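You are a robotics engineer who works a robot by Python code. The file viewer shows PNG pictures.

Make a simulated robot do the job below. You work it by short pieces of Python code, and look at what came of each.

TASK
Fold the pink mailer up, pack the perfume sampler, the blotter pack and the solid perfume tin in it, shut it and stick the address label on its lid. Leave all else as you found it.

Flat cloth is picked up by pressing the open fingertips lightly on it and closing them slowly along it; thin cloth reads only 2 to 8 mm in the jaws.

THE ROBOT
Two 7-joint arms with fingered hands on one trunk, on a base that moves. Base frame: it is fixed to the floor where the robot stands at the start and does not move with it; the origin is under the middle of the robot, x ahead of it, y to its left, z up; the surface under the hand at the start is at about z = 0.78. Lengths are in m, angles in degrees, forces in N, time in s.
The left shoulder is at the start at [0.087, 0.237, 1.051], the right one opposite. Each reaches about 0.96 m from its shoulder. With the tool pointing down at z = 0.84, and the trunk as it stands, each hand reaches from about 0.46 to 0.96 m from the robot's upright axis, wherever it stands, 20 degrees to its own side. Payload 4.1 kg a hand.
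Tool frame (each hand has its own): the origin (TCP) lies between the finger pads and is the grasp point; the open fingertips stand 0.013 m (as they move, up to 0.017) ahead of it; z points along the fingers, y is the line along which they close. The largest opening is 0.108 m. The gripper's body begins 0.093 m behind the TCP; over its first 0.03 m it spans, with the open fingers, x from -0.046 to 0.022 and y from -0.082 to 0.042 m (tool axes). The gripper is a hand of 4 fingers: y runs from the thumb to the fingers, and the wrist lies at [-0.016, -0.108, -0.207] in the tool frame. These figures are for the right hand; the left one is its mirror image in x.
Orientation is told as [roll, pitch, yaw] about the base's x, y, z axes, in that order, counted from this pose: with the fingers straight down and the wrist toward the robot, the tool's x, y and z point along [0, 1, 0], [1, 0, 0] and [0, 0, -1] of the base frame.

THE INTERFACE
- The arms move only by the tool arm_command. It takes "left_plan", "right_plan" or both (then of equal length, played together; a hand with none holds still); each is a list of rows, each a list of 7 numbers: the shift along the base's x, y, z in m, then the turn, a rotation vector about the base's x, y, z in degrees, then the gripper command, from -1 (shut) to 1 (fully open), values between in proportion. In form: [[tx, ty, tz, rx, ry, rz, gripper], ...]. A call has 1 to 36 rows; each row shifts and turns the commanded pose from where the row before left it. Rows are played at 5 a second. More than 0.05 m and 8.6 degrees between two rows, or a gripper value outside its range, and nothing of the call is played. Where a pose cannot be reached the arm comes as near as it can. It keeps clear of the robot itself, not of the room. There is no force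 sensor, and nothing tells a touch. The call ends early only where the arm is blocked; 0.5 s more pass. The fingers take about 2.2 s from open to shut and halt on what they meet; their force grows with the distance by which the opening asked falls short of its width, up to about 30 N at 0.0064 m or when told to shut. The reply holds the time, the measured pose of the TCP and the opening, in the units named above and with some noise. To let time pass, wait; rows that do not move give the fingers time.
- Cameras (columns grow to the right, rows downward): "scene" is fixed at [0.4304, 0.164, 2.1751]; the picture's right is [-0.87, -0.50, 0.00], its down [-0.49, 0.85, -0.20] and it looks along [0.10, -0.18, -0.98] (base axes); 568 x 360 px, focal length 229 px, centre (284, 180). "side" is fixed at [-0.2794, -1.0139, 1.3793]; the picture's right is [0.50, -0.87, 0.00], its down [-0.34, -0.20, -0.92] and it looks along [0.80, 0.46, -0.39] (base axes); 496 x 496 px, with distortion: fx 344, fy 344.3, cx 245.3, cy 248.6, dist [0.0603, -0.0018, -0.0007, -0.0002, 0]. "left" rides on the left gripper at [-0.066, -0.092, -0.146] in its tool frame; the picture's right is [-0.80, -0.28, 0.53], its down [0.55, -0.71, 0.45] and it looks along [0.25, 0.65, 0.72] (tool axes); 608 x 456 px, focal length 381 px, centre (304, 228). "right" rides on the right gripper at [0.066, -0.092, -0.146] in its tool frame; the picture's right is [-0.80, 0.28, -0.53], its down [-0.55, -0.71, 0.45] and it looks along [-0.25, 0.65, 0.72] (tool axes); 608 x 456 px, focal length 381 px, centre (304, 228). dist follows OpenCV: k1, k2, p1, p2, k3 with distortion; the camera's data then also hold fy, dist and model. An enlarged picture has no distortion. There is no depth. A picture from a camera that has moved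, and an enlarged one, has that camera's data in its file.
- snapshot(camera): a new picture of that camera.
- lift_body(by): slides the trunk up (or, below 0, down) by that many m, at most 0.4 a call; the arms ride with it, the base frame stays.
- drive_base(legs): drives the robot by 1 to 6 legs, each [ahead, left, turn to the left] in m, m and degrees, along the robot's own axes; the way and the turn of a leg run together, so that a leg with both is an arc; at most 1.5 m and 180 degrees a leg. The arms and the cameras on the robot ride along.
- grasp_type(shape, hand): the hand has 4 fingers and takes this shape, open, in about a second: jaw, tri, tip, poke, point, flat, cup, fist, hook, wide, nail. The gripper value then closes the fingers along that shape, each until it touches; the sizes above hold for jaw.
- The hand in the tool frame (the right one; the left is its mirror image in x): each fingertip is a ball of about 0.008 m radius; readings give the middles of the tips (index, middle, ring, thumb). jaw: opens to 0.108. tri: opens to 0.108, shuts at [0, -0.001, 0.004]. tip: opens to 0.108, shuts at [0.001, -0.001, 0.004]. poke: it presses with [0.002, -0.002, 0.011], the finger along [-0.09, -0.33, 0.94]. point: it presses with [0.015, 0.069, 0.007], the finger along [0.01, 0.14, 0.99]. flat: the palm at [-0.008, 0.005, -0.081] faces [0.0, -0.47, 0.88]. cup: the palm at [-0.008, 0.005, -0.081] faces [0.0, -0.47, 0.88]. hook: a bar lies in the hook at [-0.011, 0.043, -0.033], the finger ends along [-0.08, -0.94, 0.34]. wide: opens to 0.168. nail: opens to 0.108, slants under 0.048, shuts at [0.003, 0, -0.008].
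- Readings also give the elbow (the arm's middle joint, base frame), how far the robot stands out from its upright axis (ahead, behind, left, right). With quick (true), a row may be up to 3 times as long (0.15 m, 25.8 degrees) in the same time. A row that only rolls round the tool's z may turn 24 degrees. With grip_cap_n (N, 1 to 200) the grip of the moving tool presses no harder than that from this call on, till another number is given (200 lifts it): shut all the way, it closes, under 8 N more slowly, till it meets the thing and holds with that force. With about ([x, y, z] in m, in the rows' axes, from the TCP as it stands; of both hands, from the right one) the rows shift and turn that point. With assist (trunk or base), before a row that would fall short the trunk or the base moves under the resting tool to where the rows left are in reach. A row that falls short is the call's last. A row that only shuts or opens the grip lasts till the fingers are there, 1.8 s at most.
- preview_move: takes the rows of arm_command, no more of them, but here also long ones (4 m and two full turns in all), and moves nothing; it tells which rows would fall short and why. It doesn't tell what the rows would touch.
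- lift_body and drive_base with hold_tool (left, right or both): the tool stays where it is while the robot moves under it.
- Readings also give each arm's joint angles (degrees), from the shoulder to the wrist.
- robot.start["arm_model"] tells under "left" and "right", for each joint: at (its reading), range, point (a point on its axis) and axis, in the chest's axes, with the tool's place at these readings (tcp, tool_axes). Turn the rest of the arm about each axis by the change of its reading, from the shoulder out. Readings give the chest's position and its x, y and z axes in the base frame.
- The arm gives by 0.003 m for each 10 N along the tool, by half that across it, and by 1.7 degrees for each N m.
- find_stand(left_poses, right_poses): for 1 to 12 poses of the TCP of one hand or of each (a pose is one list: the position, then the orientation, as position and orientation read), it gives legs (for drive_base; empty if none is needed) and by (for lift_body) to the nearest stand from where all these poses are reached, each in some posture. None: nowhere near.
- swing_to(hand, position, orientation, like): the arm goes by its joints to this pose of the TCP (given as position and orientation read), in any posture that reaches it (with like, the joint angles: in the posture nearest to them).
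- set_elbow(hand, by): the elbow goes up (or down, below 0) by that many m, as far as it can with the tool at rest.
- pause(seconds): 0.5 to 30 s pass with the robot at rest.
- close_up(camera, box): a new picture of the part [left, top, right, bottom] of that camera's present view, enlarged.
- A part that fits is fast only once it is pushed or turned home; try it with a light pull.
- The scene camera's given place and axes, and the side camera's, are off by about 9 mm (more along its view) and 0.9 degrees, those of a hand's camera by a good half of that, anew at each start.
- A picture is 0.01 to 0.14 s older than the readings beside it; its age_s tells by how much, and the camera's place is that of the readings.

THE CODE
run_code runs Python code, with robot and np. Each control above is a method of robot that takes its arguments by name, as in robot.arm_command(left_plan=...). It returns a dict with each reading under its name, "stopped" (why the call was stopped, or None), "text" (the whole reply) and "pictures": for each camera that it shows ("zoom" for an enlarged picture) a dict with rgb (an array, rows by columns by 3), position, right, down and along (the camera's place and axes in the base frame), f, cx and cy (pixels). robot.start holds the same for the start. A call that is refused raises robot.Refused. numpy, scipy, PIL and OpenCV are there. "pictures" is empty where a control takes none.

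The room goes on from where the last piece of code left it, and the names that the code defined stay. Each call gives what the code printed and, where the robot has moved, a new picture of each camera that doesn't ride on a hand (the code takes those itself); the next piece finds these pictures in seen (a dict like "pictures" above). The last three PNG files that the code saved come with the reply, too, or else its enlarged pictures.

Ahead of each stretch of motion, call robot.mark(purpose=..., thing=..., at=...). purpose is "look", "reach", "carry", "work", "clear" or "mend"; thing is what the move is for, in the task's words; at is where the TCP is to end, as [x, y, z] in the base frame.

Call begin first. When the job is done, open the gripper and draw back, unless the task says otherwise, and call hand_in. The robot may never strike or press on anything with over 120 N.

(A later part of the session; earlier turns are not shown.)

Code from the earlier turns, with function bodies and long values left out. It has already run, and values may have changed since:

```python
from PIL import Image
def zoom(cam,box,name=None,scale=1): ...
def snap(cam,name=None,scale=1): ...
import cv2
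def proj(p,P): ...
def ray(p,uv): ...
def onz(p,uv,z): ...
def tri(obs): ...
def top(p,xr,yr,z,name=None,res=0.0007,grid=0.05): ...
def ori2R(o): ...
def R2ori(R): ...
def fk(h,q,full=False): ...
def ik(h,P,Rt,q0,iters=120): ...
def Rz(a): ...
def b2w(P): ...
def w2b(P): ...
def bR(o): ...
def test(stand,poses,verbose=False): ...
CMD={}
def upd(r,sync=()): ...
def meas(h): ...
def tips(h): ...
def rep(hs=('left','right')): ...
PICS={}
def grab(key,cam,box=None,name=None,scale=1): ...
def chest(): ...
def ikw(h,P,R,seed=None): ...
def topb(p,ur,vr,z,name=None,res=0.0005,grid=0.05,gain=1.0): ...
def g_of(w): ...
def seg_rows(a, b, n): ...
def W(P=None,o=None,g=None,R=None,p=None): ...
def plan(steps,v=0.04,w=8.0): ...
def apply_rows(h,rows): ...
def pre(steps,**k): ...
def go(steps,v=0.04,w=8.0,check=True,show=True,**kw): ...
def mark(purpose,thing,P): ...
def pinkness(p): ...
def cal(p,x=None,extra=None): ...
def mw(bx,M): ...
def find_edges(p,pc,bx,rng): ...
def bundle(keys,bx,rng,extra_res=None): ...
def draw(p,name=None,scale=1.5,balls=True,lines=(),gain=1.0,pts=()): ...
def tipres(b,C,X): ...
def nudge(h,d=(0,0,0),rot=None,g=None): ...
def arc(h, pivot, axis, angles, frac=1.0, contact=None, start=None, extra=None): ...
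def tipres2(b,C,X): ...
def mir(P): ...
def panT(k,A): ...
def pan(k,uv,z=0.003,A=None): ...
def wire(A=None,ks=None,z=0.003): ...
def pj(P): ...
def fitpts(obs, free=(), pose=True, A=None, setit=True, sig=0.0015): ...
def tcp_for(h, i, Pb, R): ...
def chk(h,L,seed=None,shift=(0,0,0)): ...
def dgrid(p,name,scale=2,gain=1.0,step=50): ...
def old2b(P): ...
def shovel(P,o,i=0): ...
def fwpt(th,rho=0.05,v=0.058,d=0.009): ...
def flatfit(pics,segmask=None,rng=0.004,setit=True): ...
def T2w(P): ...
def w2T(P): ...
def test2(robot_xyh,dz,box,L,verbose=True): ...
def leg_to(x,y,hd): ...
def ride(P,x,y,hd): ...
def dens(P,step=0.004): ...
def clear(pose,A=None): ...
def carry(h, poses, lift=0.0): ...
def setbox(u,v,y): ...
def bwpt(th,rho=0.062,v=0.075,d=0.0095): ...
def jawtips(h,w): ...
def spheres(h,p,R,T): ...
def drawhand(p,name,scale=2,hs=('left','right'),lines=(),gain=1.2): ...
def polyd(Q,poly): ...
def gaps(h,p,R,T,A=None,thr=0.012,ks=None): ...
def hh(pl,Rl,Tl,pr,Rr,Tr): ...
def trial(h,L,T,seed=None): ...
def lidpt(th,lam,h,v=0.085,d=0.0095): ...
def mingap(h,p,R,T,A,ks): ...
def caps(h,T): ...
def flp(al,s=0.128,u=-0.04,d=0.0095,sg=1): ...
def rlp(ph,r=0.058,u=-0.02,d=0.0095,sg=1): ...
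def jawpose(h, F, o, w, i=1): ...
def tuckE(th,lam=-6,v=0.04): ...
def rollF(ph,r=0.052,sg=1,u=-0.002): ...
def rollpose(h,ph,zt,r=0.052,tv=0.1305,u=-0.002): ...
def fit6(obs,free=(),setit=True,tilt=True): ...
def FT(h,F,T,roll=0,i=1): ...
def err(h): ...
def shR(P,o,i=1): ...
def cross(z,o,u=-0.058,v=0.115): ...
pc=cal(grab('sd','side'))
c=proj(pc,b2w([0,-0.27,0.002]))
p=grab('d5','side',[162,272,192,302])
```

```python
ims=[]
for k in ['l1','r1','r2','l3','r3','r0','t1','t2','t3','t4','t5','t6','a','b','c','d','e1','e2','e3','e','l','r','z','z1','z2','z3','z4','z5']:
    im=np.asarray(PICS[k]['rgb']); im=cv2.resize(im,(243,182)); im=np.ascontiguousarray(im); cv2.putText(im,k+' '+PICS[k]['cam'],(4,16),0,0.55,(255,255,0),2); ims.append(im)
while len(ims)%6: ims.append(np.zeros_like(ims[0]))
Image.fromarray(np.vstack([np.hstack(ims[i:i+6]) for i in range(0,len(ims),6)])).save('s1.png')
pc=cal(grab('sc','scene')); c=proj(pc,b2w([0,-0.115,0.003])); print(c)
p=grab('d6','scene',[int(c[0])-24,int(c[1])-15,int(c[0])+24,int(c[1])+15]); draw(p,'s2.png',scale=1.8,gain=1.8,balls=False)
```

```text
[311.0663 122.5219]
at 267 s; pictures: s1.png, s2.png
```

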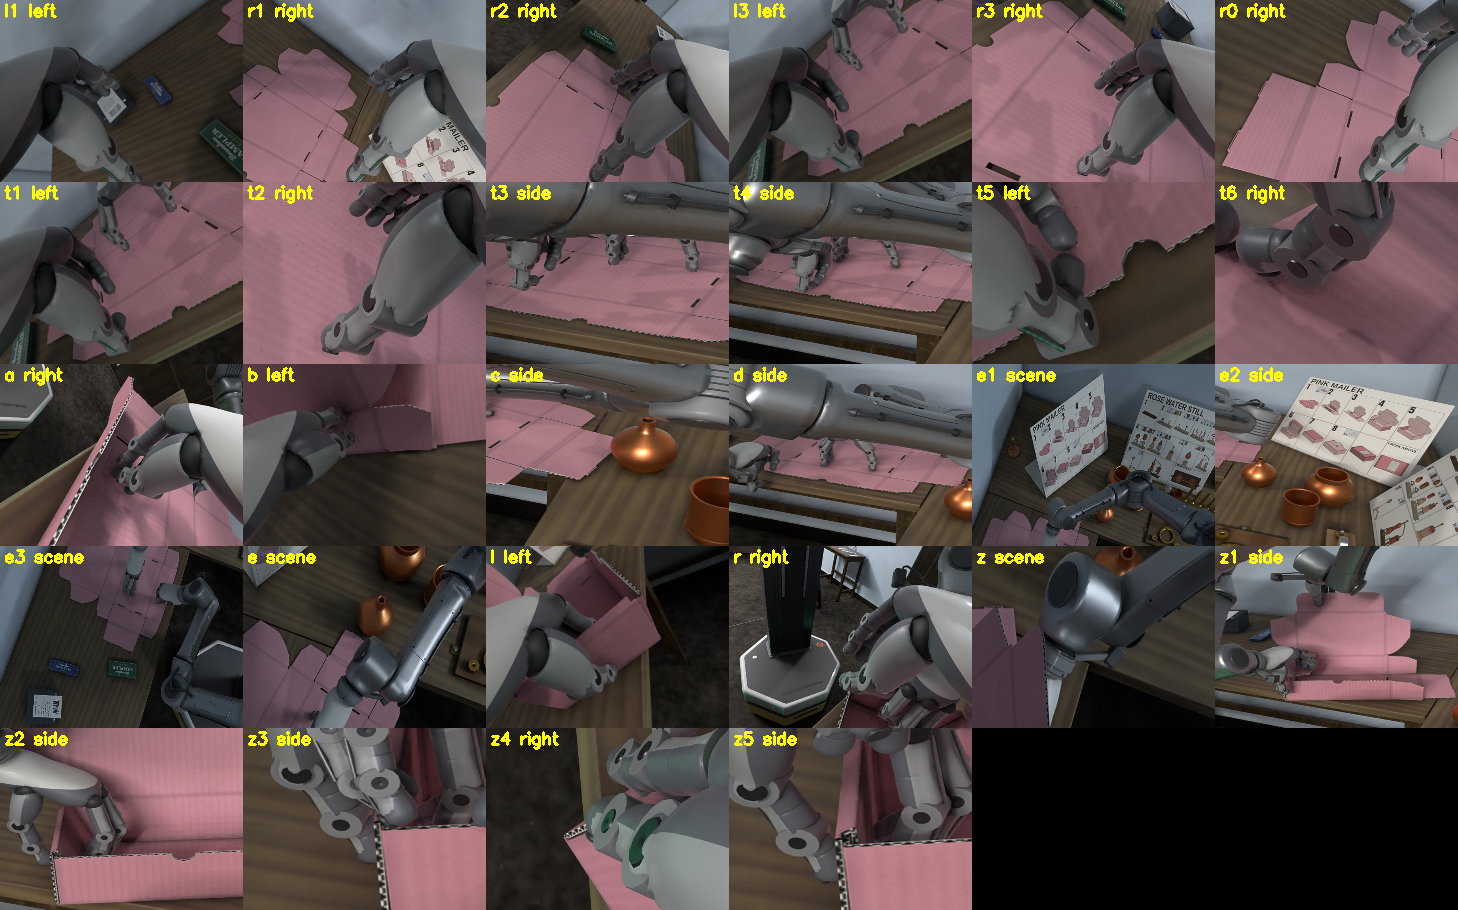

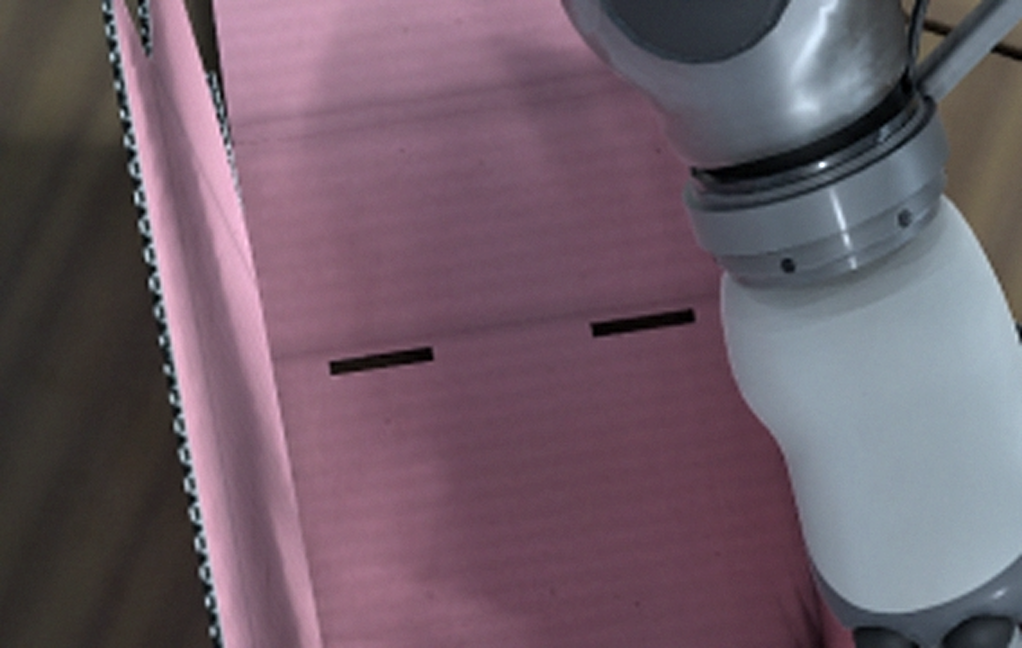

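```python
im=np.asarray(PICS['r3']['rgb']); a=cv2.resize(im[370:456,0:172],None,fx=6,fy=6,interpolation=cv2.INTER_CUBIC)
im=np.asarray(PICS['r0']['rgb']); b=cv2.resize(im[370:456,230:402],None,fx=6,fy=6,interpolation=cv2.INTER_CUBIC)
Image.fromarray(np.clip(np.vstack([a,b])*1.4,0,255).astype(np.uint8)).save('s1.png')
p=grab('d7','side',[436,248,476,288]); draw(p,'s2.png',scale=1.6,gain=1.1,balls=False)
p=grab('d8','side',[322,252,358,288]); draw(p,'s3.png',scale=1.6,gain=1.1,balls=False)
```

```text
at 267 s; pictures: s1.png, s2.png, s3.png
```

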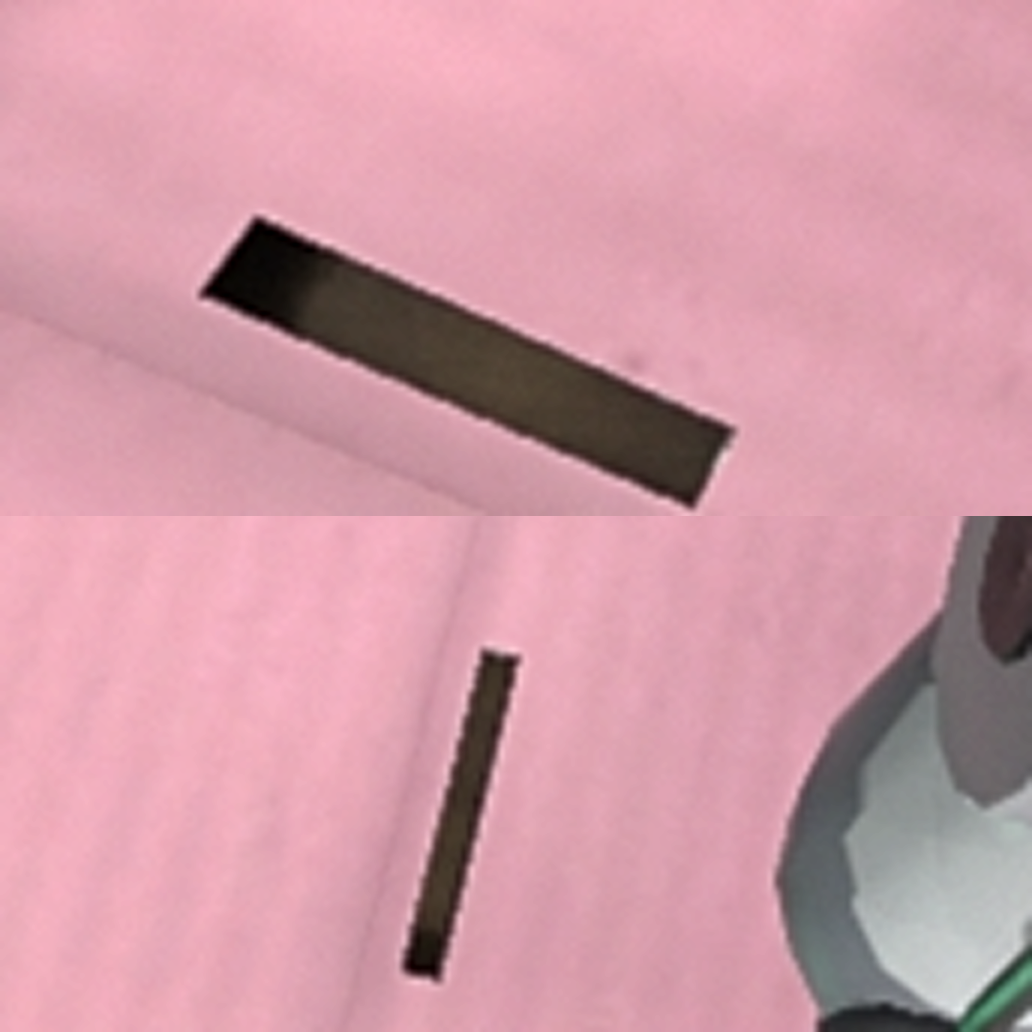

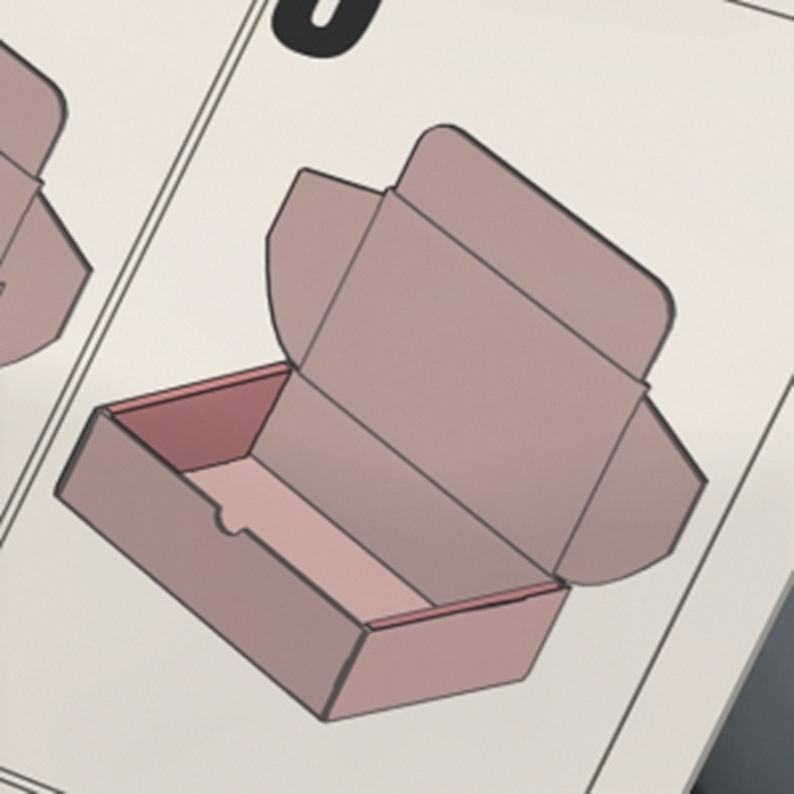

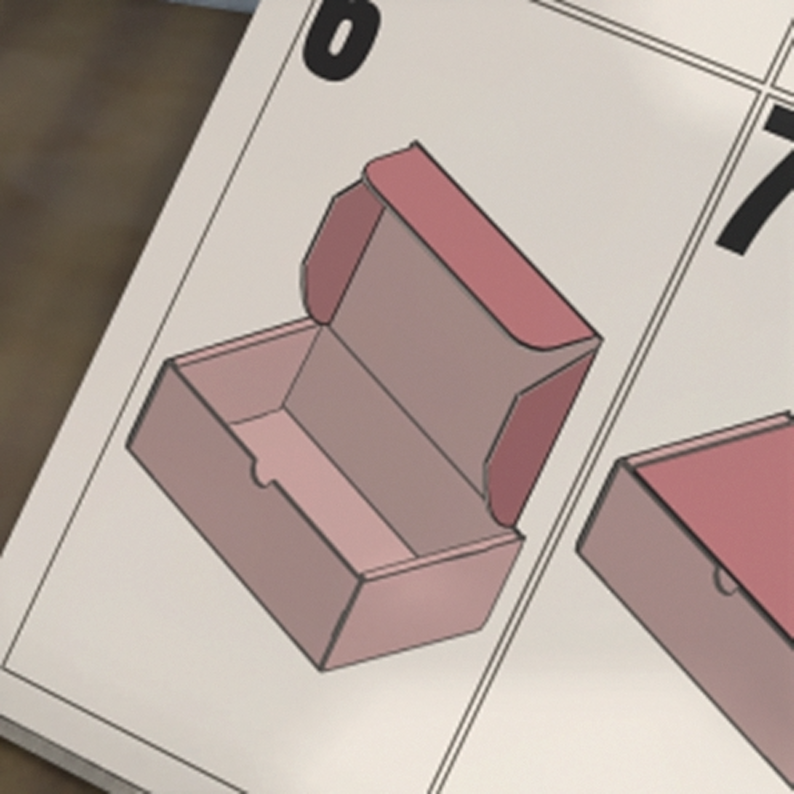

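```python
mark('work','pink mailer',[-0.087,0.1005,0.0845])
go([{'right':W([-0.087,0.1005,0.104]),'n':2},{'right':W([-0.087,0.1005,0.0845]),'n':3}])
print([w2b(t) for t in tips('right')])
p=grab('e1','left',[280,90,420,195]); draw(p,'s1.png',scale=1.6,gain=2.0,balls=False)
p=grab('e2','side',[162,272,192,302]); draw(p,'s2.png',scale=1.6,gain=1.5,balls=False)
p=grab('e3','right',[300,345,420,435]); draw(p,'s3.png',scale=1.6,gain=2.5,balls=False)
```

```text
t 268.9 stopped None
right box [-0.0855  0.1022  0.0866] ori [ 19.6 -10.5  90.1] err mm [1.5 1.7 2.1] w 0.0204 q [  82.   35. -109.   67.  -29.   83.   74.] elbow [-0.31 -0.04  0.4 ]
[array([-0.0959,  0.1196,  0.088 ]), array([-0.0775,  0.1205,  0.0826]), array([-0.0608,  0.1232,  0.0812]), array([-0.0853,  0.0855,  0.0798])]
at 269 s; pictures: scene, side, s1.png, s2.png, s3.png
```

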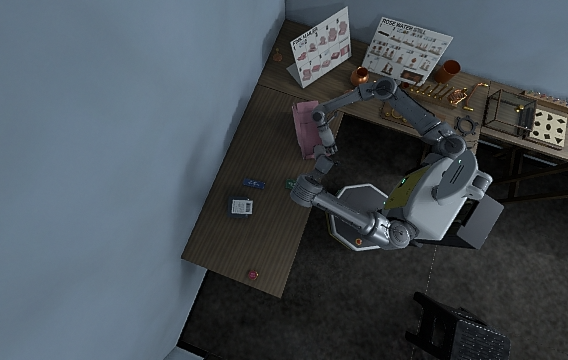

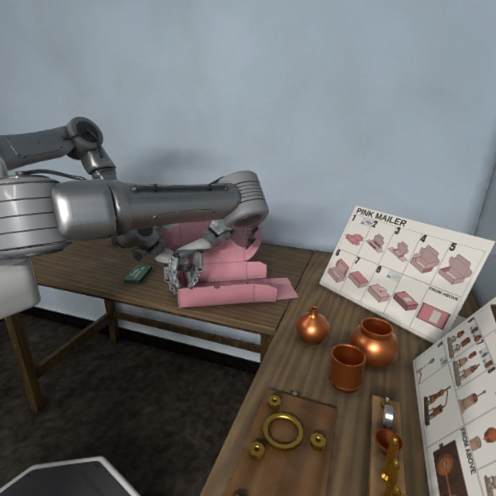

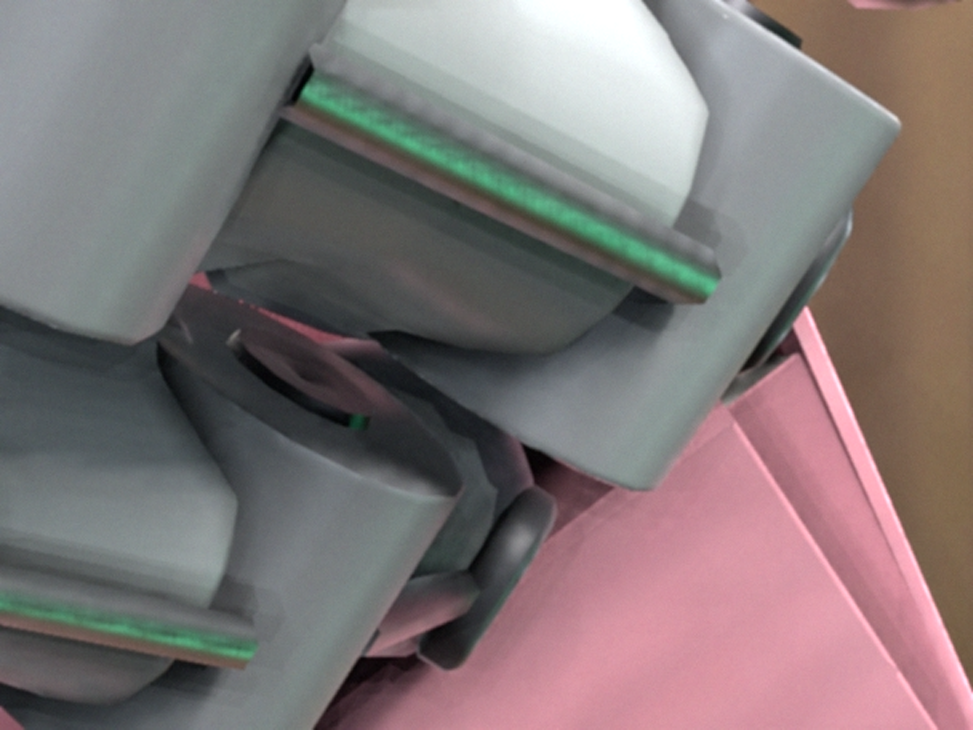

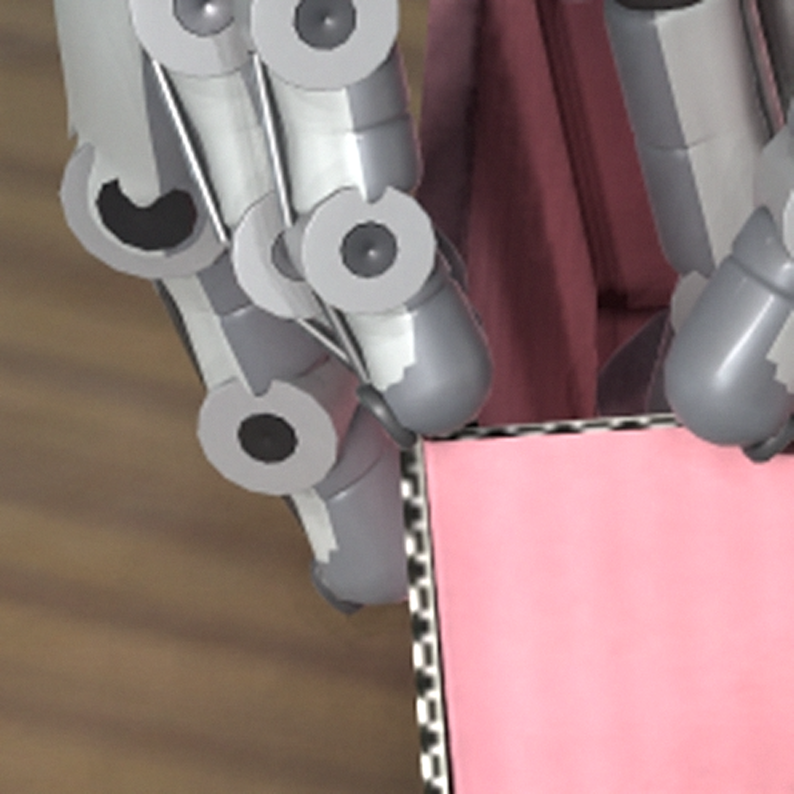

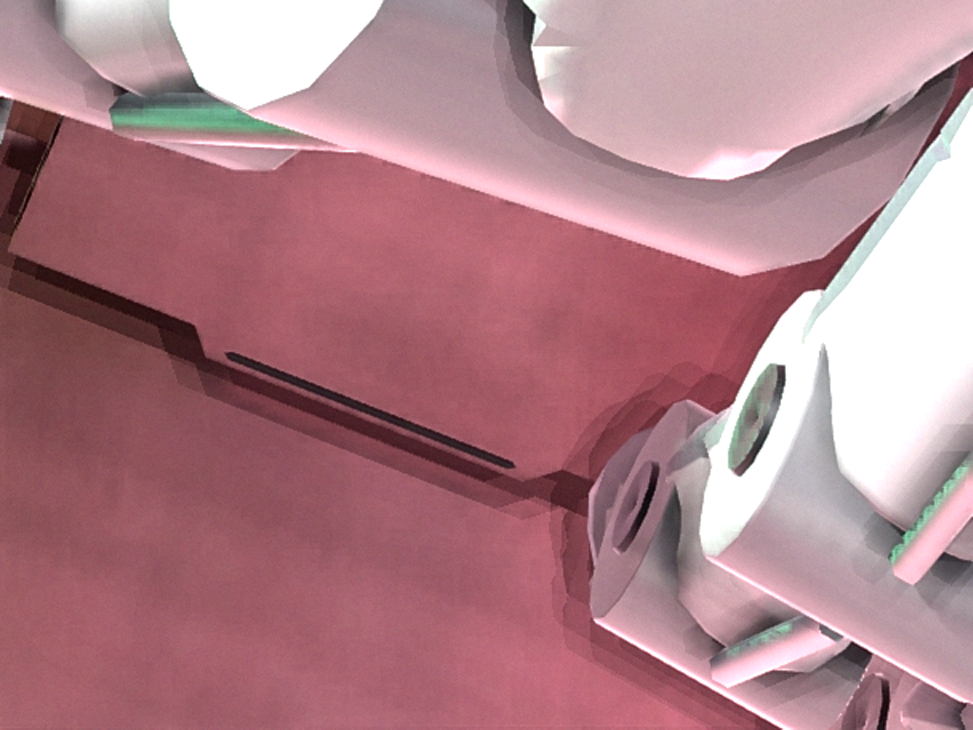

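```python
go([{'right':nudge('right',(0,-0.003,-0.006)),'n':3}])
print([w2b(t) for t in tips('right')])
p=grab('f1','left',[280,90,420,195]); draw(p,'s1.png',scale=1.6,gain=2.0,balls=False)
p=grab('f2','side',[162,272,192,302]); draw(p,'s2.png',scale=1.6,gain=1.5,balls=False)
p=grab('f3','right',[300,345,420,435]); draw(p,'s3.png',scale=1.6,gain=2.5,balls=False)
```

```text
t 270.1 stopped None
right box [-0.0857  0.101   0.0862] ori [ 19.  -11.1  90.5] err mm [1.3 3.5 7.7] w 0.0198 q [  82.   34. -109.   66.  -29.   84.   73.] elbow [-0.31 -0.04  0.4 ]
[array([-0.0962,  0.1183,  0.0877]), array([-0.0777,  0.1193,  0.0825]), array([-0.06  ,  0.1231,  0.0823]), array([-0.0867,  0.0847,  0.0804])]
at 270 s; pictures: scene, side, s1.png, s2.png, s3.png
```

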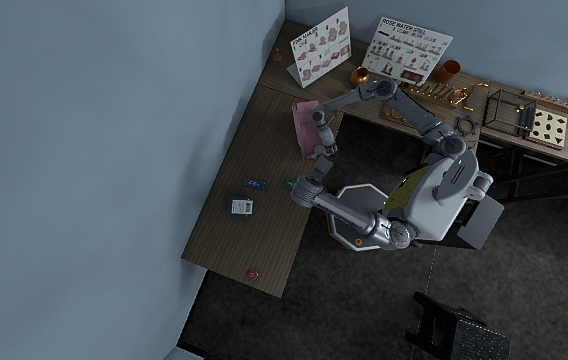

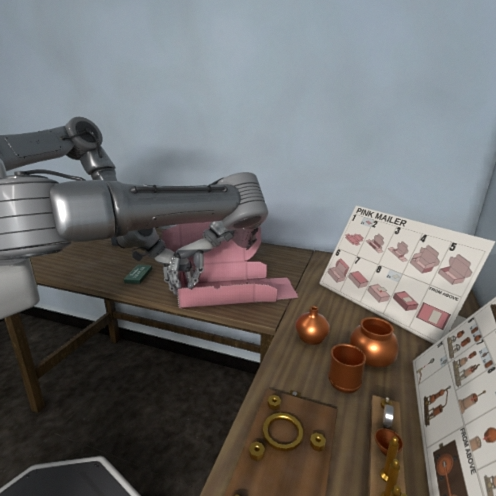

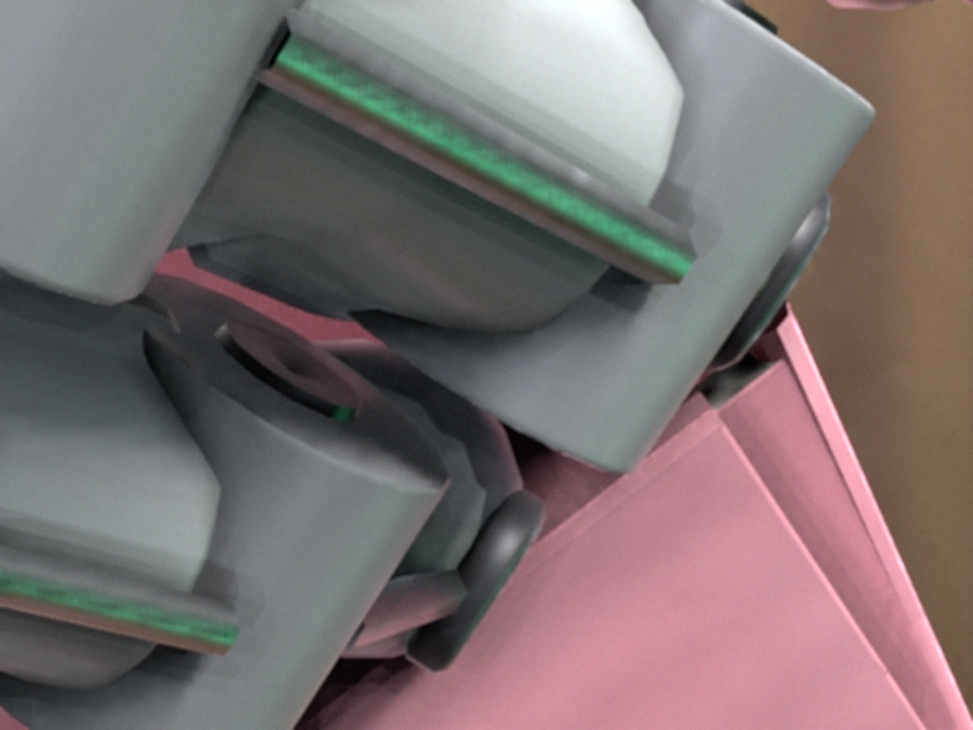

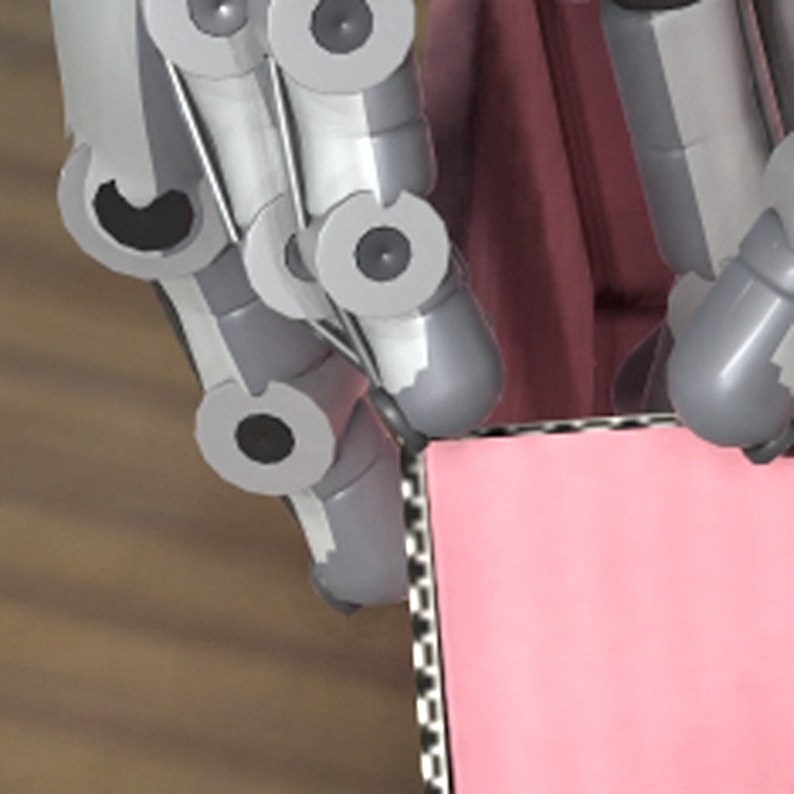

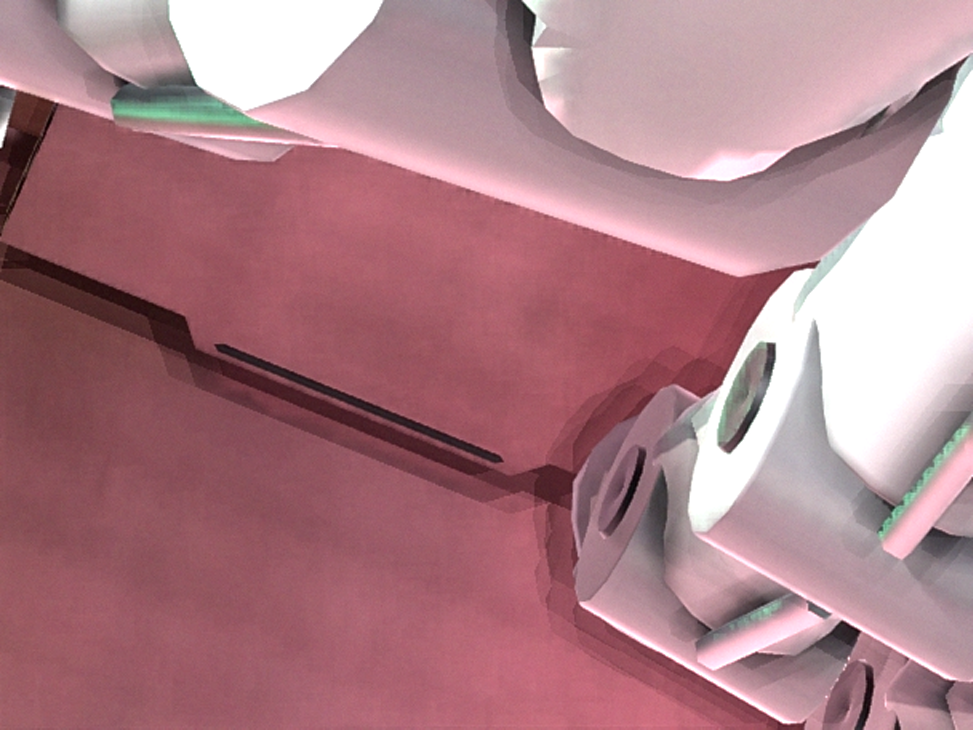

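```python
rep(); print([w2b(t) for t in tips('left')])
a=[np.clip(np.asarray(PICS[k]['rgb'])*1.8,0,255).astype(np.uint8) for k in ('d3','d5','e2','f2')]
Image.fromarray(np.vstack([np.hstack(a[:2]),np.hstack(a[2:])])).save('s1.png')
p=grab('f4','side',[160,240,215,295]); draw(p,'s2.png',scale=1.8,gain=1.6,balls=False)
p=grab('f5','right',[280,330,500,456]); draw(p,'s3.png',scale=1.6,gain=2.2,balls=False)
```

```text
t 270.1 stopped None
left box [-0.0065  0.1213  0.0213] ori [  0.3  -0.6 -93.8] err mm [0.4 1.5 1.4] w 0.0163 q [  97.   33. -135.  108.   -5.  -28.  125.] elbow [0.16 0.4  0.49]
right box [-0.0857  0.101   0.0862] ori [ 19.  -11.1  90.5] err mm [1.3 3.5 7.7] w 0.0198 q [  82.   34. -109.   66.  -29.   84.   73.] elbow [-0.31 -0.04  0.4 ]
[array([-0.0151,  0.1018,  0.0172]), array([0.0019, 0.1023, 0.0177]), array([0.0197, 0.0966, 0.0221]), array([-0.0065,  0.1333,  0.0175])]
at 270 s; pictures: s1.png, s2.png, s3.png
```

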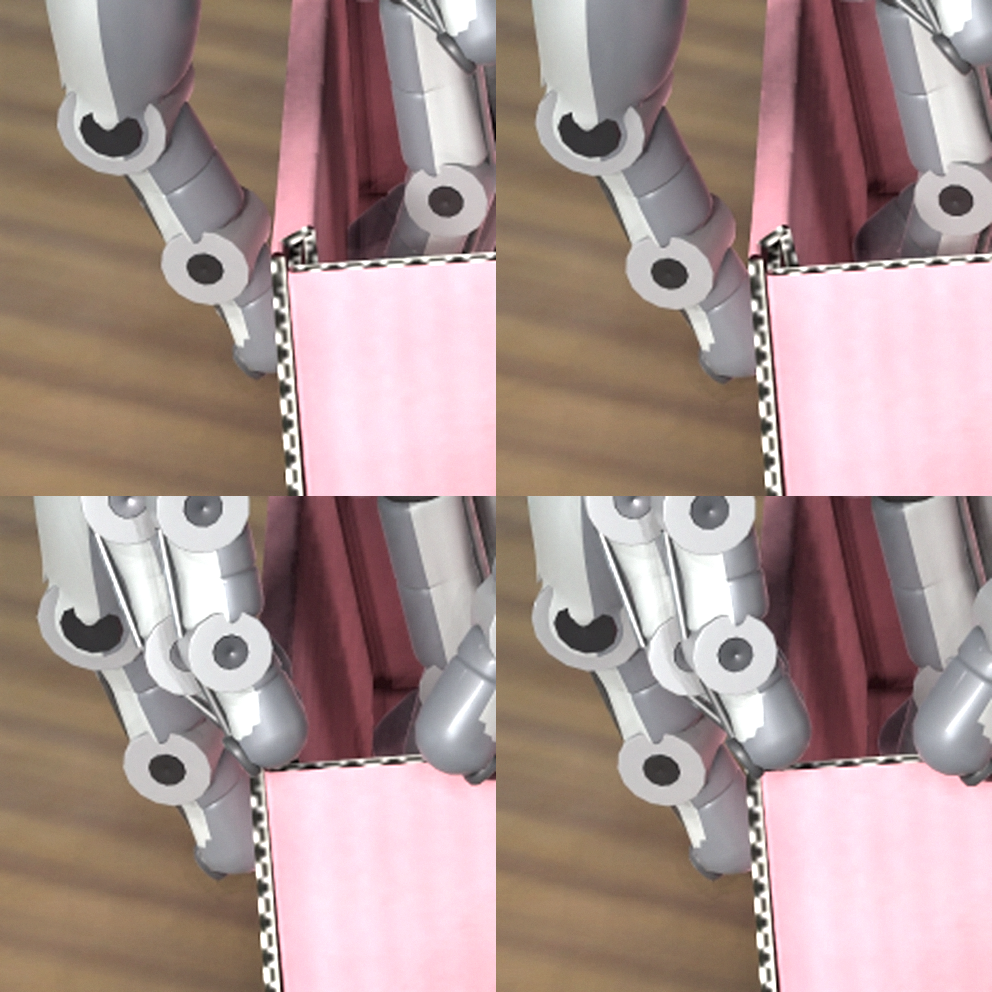

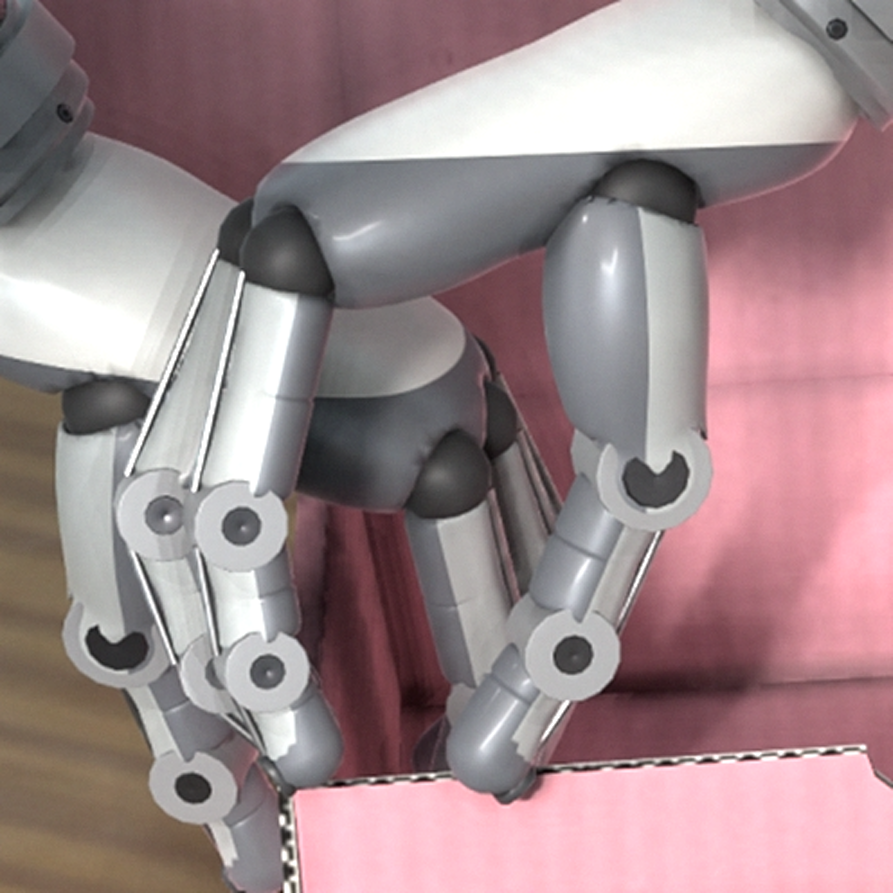

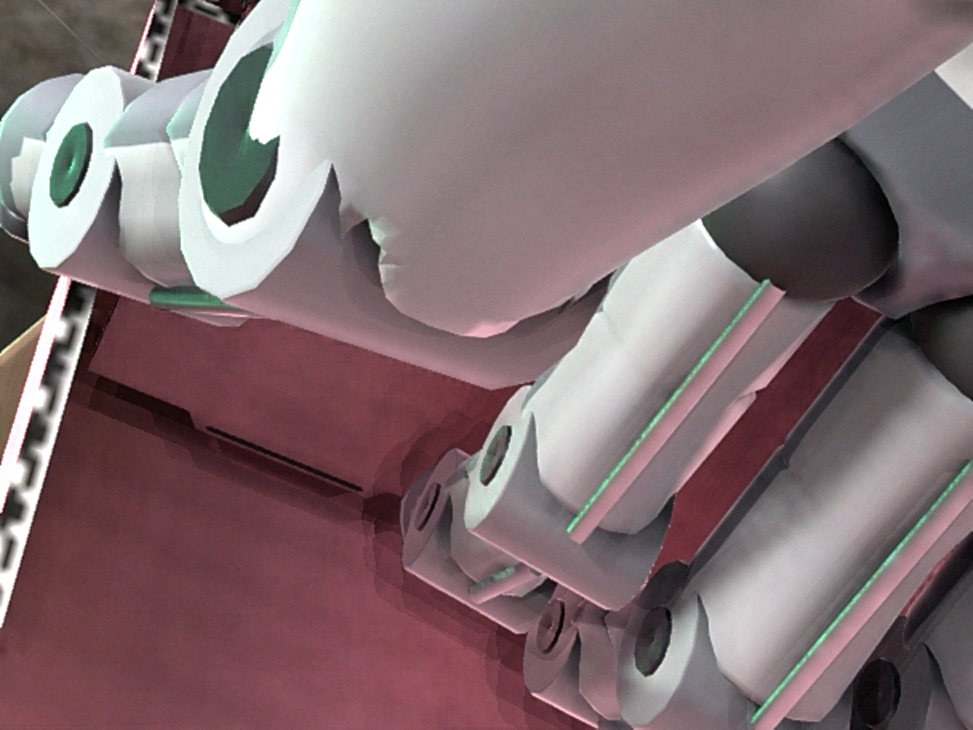

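```python
pc=cal(PICS['r3'],extra=PICS['r3'].get('ex'))
def Q(x,y): return onz(pc,(x/6,370+y/6),0.783)
A,B,C,D=[Q(*q) for q in ((258,215),(737,430),(696,508),(198,295))]; E,F=Q(0,310),Q(490,512)
e=(B-A)/np.linalg.norm(B-A); n=np.cross([0,0,1],e)
print('len',np.linalg.norm(B-A),np.linalg.norm(C-D),'offsets',[(round(float((x-A)@n)*1000,2)) for x in (A,B,C,D,E,F)])
Image.fromarray(cv2.resize(np.clip(np.asarray(PICS['r0']['rgb'])*1.2,0,255).astype(np.uint8)[170:456,0:380],None,fx=3,fy=3,interpolation=cv2.INTER_CUBIC)).save('s1.png')
p=grab('g1','side',[255,262,315,322]); draw(p,'s2.png',scale=2,gain=1.2,balls=False)
```

```text
len 0.03195553708627835 0.032175273692780296 offsets [0.0, -0.0, -4.57, -4.79, -9.11, -8.8]
at 270 s; pictures: s1.png, s2.png
```

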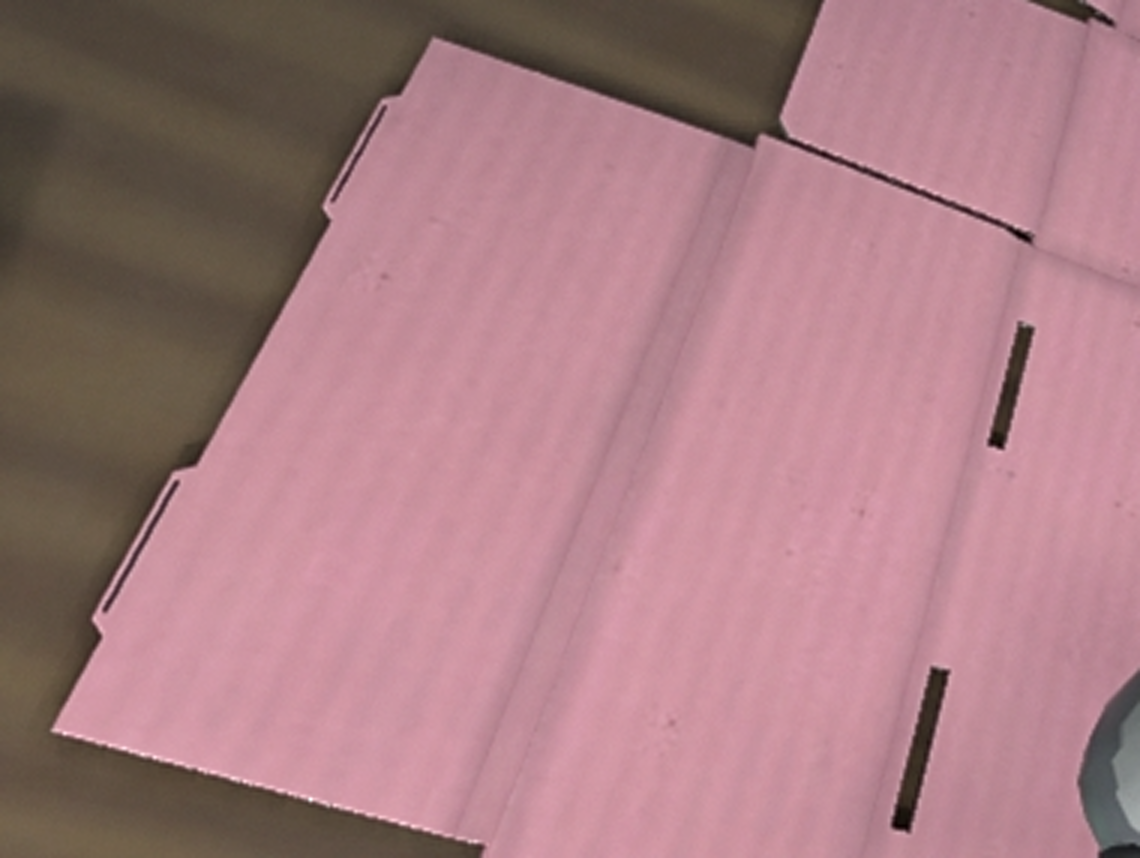

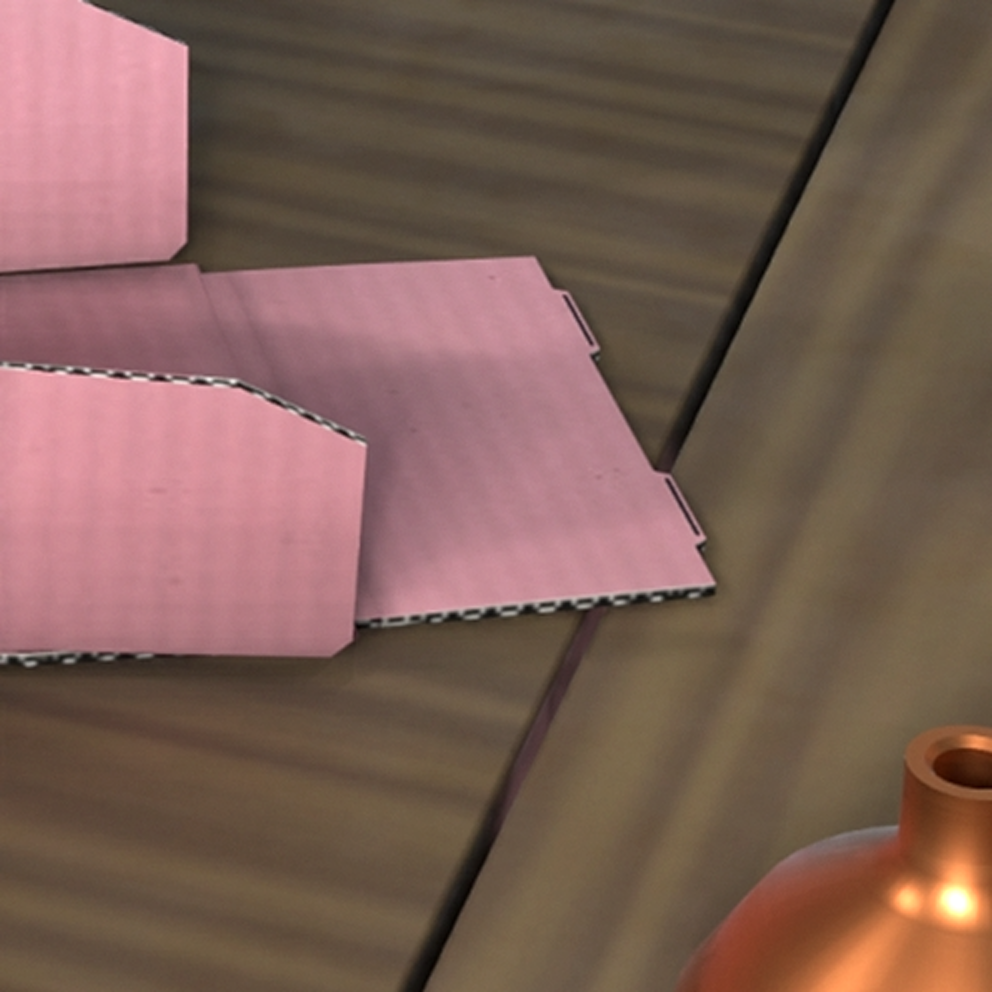

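```python
pc=cal(PICS['r0'],extra=PICS['r0'].get('ex'))
def Q(x,y): return onz(pc,(x/3,170+y/3),0.783)
pts={'slotA_near1':(1034,326),'slotA_far1':(1018,322),'slotA_near2':(1005,449),'slotA_far2':(988,446),'slotB_near1':(950,669),'slotB_far1':(932,666),'slotB_near2':(911,831),'slotB_far2':(892,828),
'c0a':(1022,240),'c0b':(866,820),'c1a':(760,133),'c1a2':(755,148),'c1b':(485,845),'c2a':(728,141),'c2b':(452,836),'sh_a':(434,38),'sh_b':(51,732),'rootA1':(402,94),'rootA2':(330,220),'tipA1':(382,98),'tipA2':(322,207),'capA1':(385,105),'capA2':(333,201),'rootB1':(198,464),'rootB2':(102,636),'tipB1':(173,472),'tipB2':(92,620),'capB1':(178,481),'capB2':(104,610)}
X={k:Q(*v) for k,v in pts.items()}
e=X['slotB_near2']-X['slotA_near1']; e/=np.linalg.norm(e); n=np.cross([0,0,1],e)
for k,x in X.items(): print(k,round(float((x-X['slotA_near1'])@e)*1000,1),round(float((x-X['slotA_near1'])@n)*1000,1))
```

```text
slotA_near1 0.0 0.0
slotA_far1 0.4 -4.4
slotA_near2 31.4 0.2
slotA_far2 32.0 -4.2
slotB_near1 81.1 -0.1
slotB_far1 81.5 -4.4
slotB_near2 113.0 -0.0
slotB_far2 113.2 -4.3
c0a -20.6 -8.8
c0b 112.9 -10.3
c1a -22.1 -81.0
c1a2 -18.0 -80.9
c1b 130.6 -81.6
c2a -17.2 -87.4
c2b 130.2 -87.8
sh_a -15.2 -155.9
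sh_b 127.3 -156.7
rootA1 -0.4 -156.2
rootA2 30.4 -156.7
tipA1 2.0 -159.3
tipA2 28.4 -159.3
capA1 3.3 -158.1
capA2 26.5 -158.0
rootB1 81.2 -156.6
rootB2 111.9 -156.9
tipB1 83.6 -159.7
tipB2 109.8 -159.6
capB1 84.9 -158.2
capB2 107.9 -158.7
at 270 s; pictures: none, as the robot has not moved
```

```python
Tl=jawtips('left',0.01); Tr=jawtips('right',0.02)
print('now',hh(*meas('left'),Tl,*meas('right'),Tr))
for ul in (-0.007,0.005,0.012):
  for ur,roll in ((-0.087,20),(-0.076,14),(-0.072,14),(-0.072,10)):
    o=[roll,-10,90]; t=np.array([ur,0.098,0.085])+Tr@ori2R(o).T
    print(ul,ur,roll,hh(b2w([ul,0.123,0.02]),CMD['left']['R'],Tl,b2w([ur,0.098,0.08]),bR(o),Tr),t[:3].round(4).tolist())
```

```text
now palm-f2 4
-0.007 -0.087 20 palm-f2 2 [[-0.0968, 0.1157, 0.0874], [-0.079, 0.117, 0.0811], [-0.0607, 0.1174, 0.0787]]
-0.007 -0.076 14 palm-f2 -3 [[-0.0857, 0.1158, 0.0864], [-0.0673, 0.1168, 0.0819], [-0.0488, 0.1169, 0.0815]]
-0.007 -0.072 14 palm-f2 -6 [[-0.0817, 0.1158, 0.0864], [-0.0633, 0.1168, 0.0819], [-0.0448, 0.1169, 0.0815]]
-0.007 -0.072 10 palm-f2 -3 [[-0.0816, 0.116, 0.0858], [-0.0628, 0.1167, 0.0825], [-0.0444, 0.1166, 0.0833]]
0.005 -0.087 20 palm-f2 13 [[-0.0968, 0.1157, 0.0874], [-0.079, 0.117, 0.0811], [-0.0607, 0.1174, 0.0787]]
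0.005 -0.076 14 palm-f2 9 [[-0.0857, 0.1158, 0.0864], [-0.0673, 0.1168, 0.0819], [-0.0488, 0.1169, 0.0815]]
0.005 -0.072 14 palm-f2 5 [[-0.0817, 0.1158, 0.0864], [-0.0633, 0.1168, 0.0819], [-0.0448, 0.1169, 0.0815]]
0.005 -0.072 10 palm-f2 9 [[-0.0816, 0.116, 0.0858], [-0.0628, 0.1167, 0.0825], [-0.0444, 0.1166, 0.0833]]
0.012 -0.087 20 palm-f2 20 [[-0.0968, 0.1157, 0.0874], [-0.079, 0.117, 0.0811], [-0.0607, 0.1174, 0.0787]]
0.012 -0.076 14 palm-f2 16 [[-0.0857, 0.1158, 0.0864], [-0.0673, 0.1168, 0.0819], [-0.0488, 0.1169, 0.0815]]
0.012 -0.072 14 palm-f2 12 [[-0.0817, 0.1158, 0.0864], [-0.0633, 0.1168, 0.0819], [-0.0448, 0.1169, 0.0815]]
0.012 -0.072 10 palm-f2 16 [[-0.0816, 0.116, 0.0858], [-0.0628, 0.1167, 0.0825], [-0.0444, 0.1166, 0.0833]]
at 270 s; pictures: none, as the robot has not moved
```

```python
Pl=w2b(CMD['left']['p'])
mark('work','pink mailer',[-0.072,0.098,0.098])
go([{'right':W([-0.087,0.099,0.100]),'left':W([Pl[0],Pl[1],Pl[2]]),'n':2},
    {'right':W([-0.072,0.098,0.100],[12,-10,90]),'left':W([0.012,0.1205,Pl[2]]),'n':3},
    {'left':W([0.012,0.1222,Pl[2]],g=-1),'n':1},{'left':W(g=-1),'n':4}],grip_cap_n=5)
print([w2b(t) for t in tips('right')],[w2b(t) for t in tips('left')])
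p=grab('g1','left'); draw(p,'s1.png',scale=1.6,gain=1.6,balls=False)
p=grab('g2','side',[162,265,192,295]); draw(p,'s2.png',scale=1.6,gain=1.5,balls=True)
p=grab('g3','right',[280,335,400,425]); draw(p,'s3.png',scale=1.6,gain=2.5,balls=False)
```

```text
t 272.6 stopped None
left box [0.0129 0.1231 0.0209] ori [  0.2  -0.5 -93.8] err mm [0.9 0.9 1. ] w 0.0089 q [  97.   35. -135.  107.   -7.  -25.  125.] elbow [0.17 0.4  0.49]
right box [-0.0711  0.0973  0.0994] ori [ 12.  -10.1  90.1] err mm [ 0.9 -0.7 -0.6] w 0.0193 q [  83.   38. -106.   71.  -30.   78.   73.] elbow [-0.33 -0.05  0.41]
[array([-0.0812,  0.115 ,  0.0993]), array([-0.0622,  0.1153,  0.0964]), array([-0.0441,  0.1154,  0.097 ]), array([-0.0707,  0.0789,  0.0932])] [array([0.0042, 0.1129, 0.0168]), array([0.0223, 0.1143, 0.0175]), array([0.0405, 0.1142, 0.0206]), array([0.0142, 0.1373, 0.0186])]
at 273 s; pictures: scene, side, s1.png, s2.png, s3.png
```

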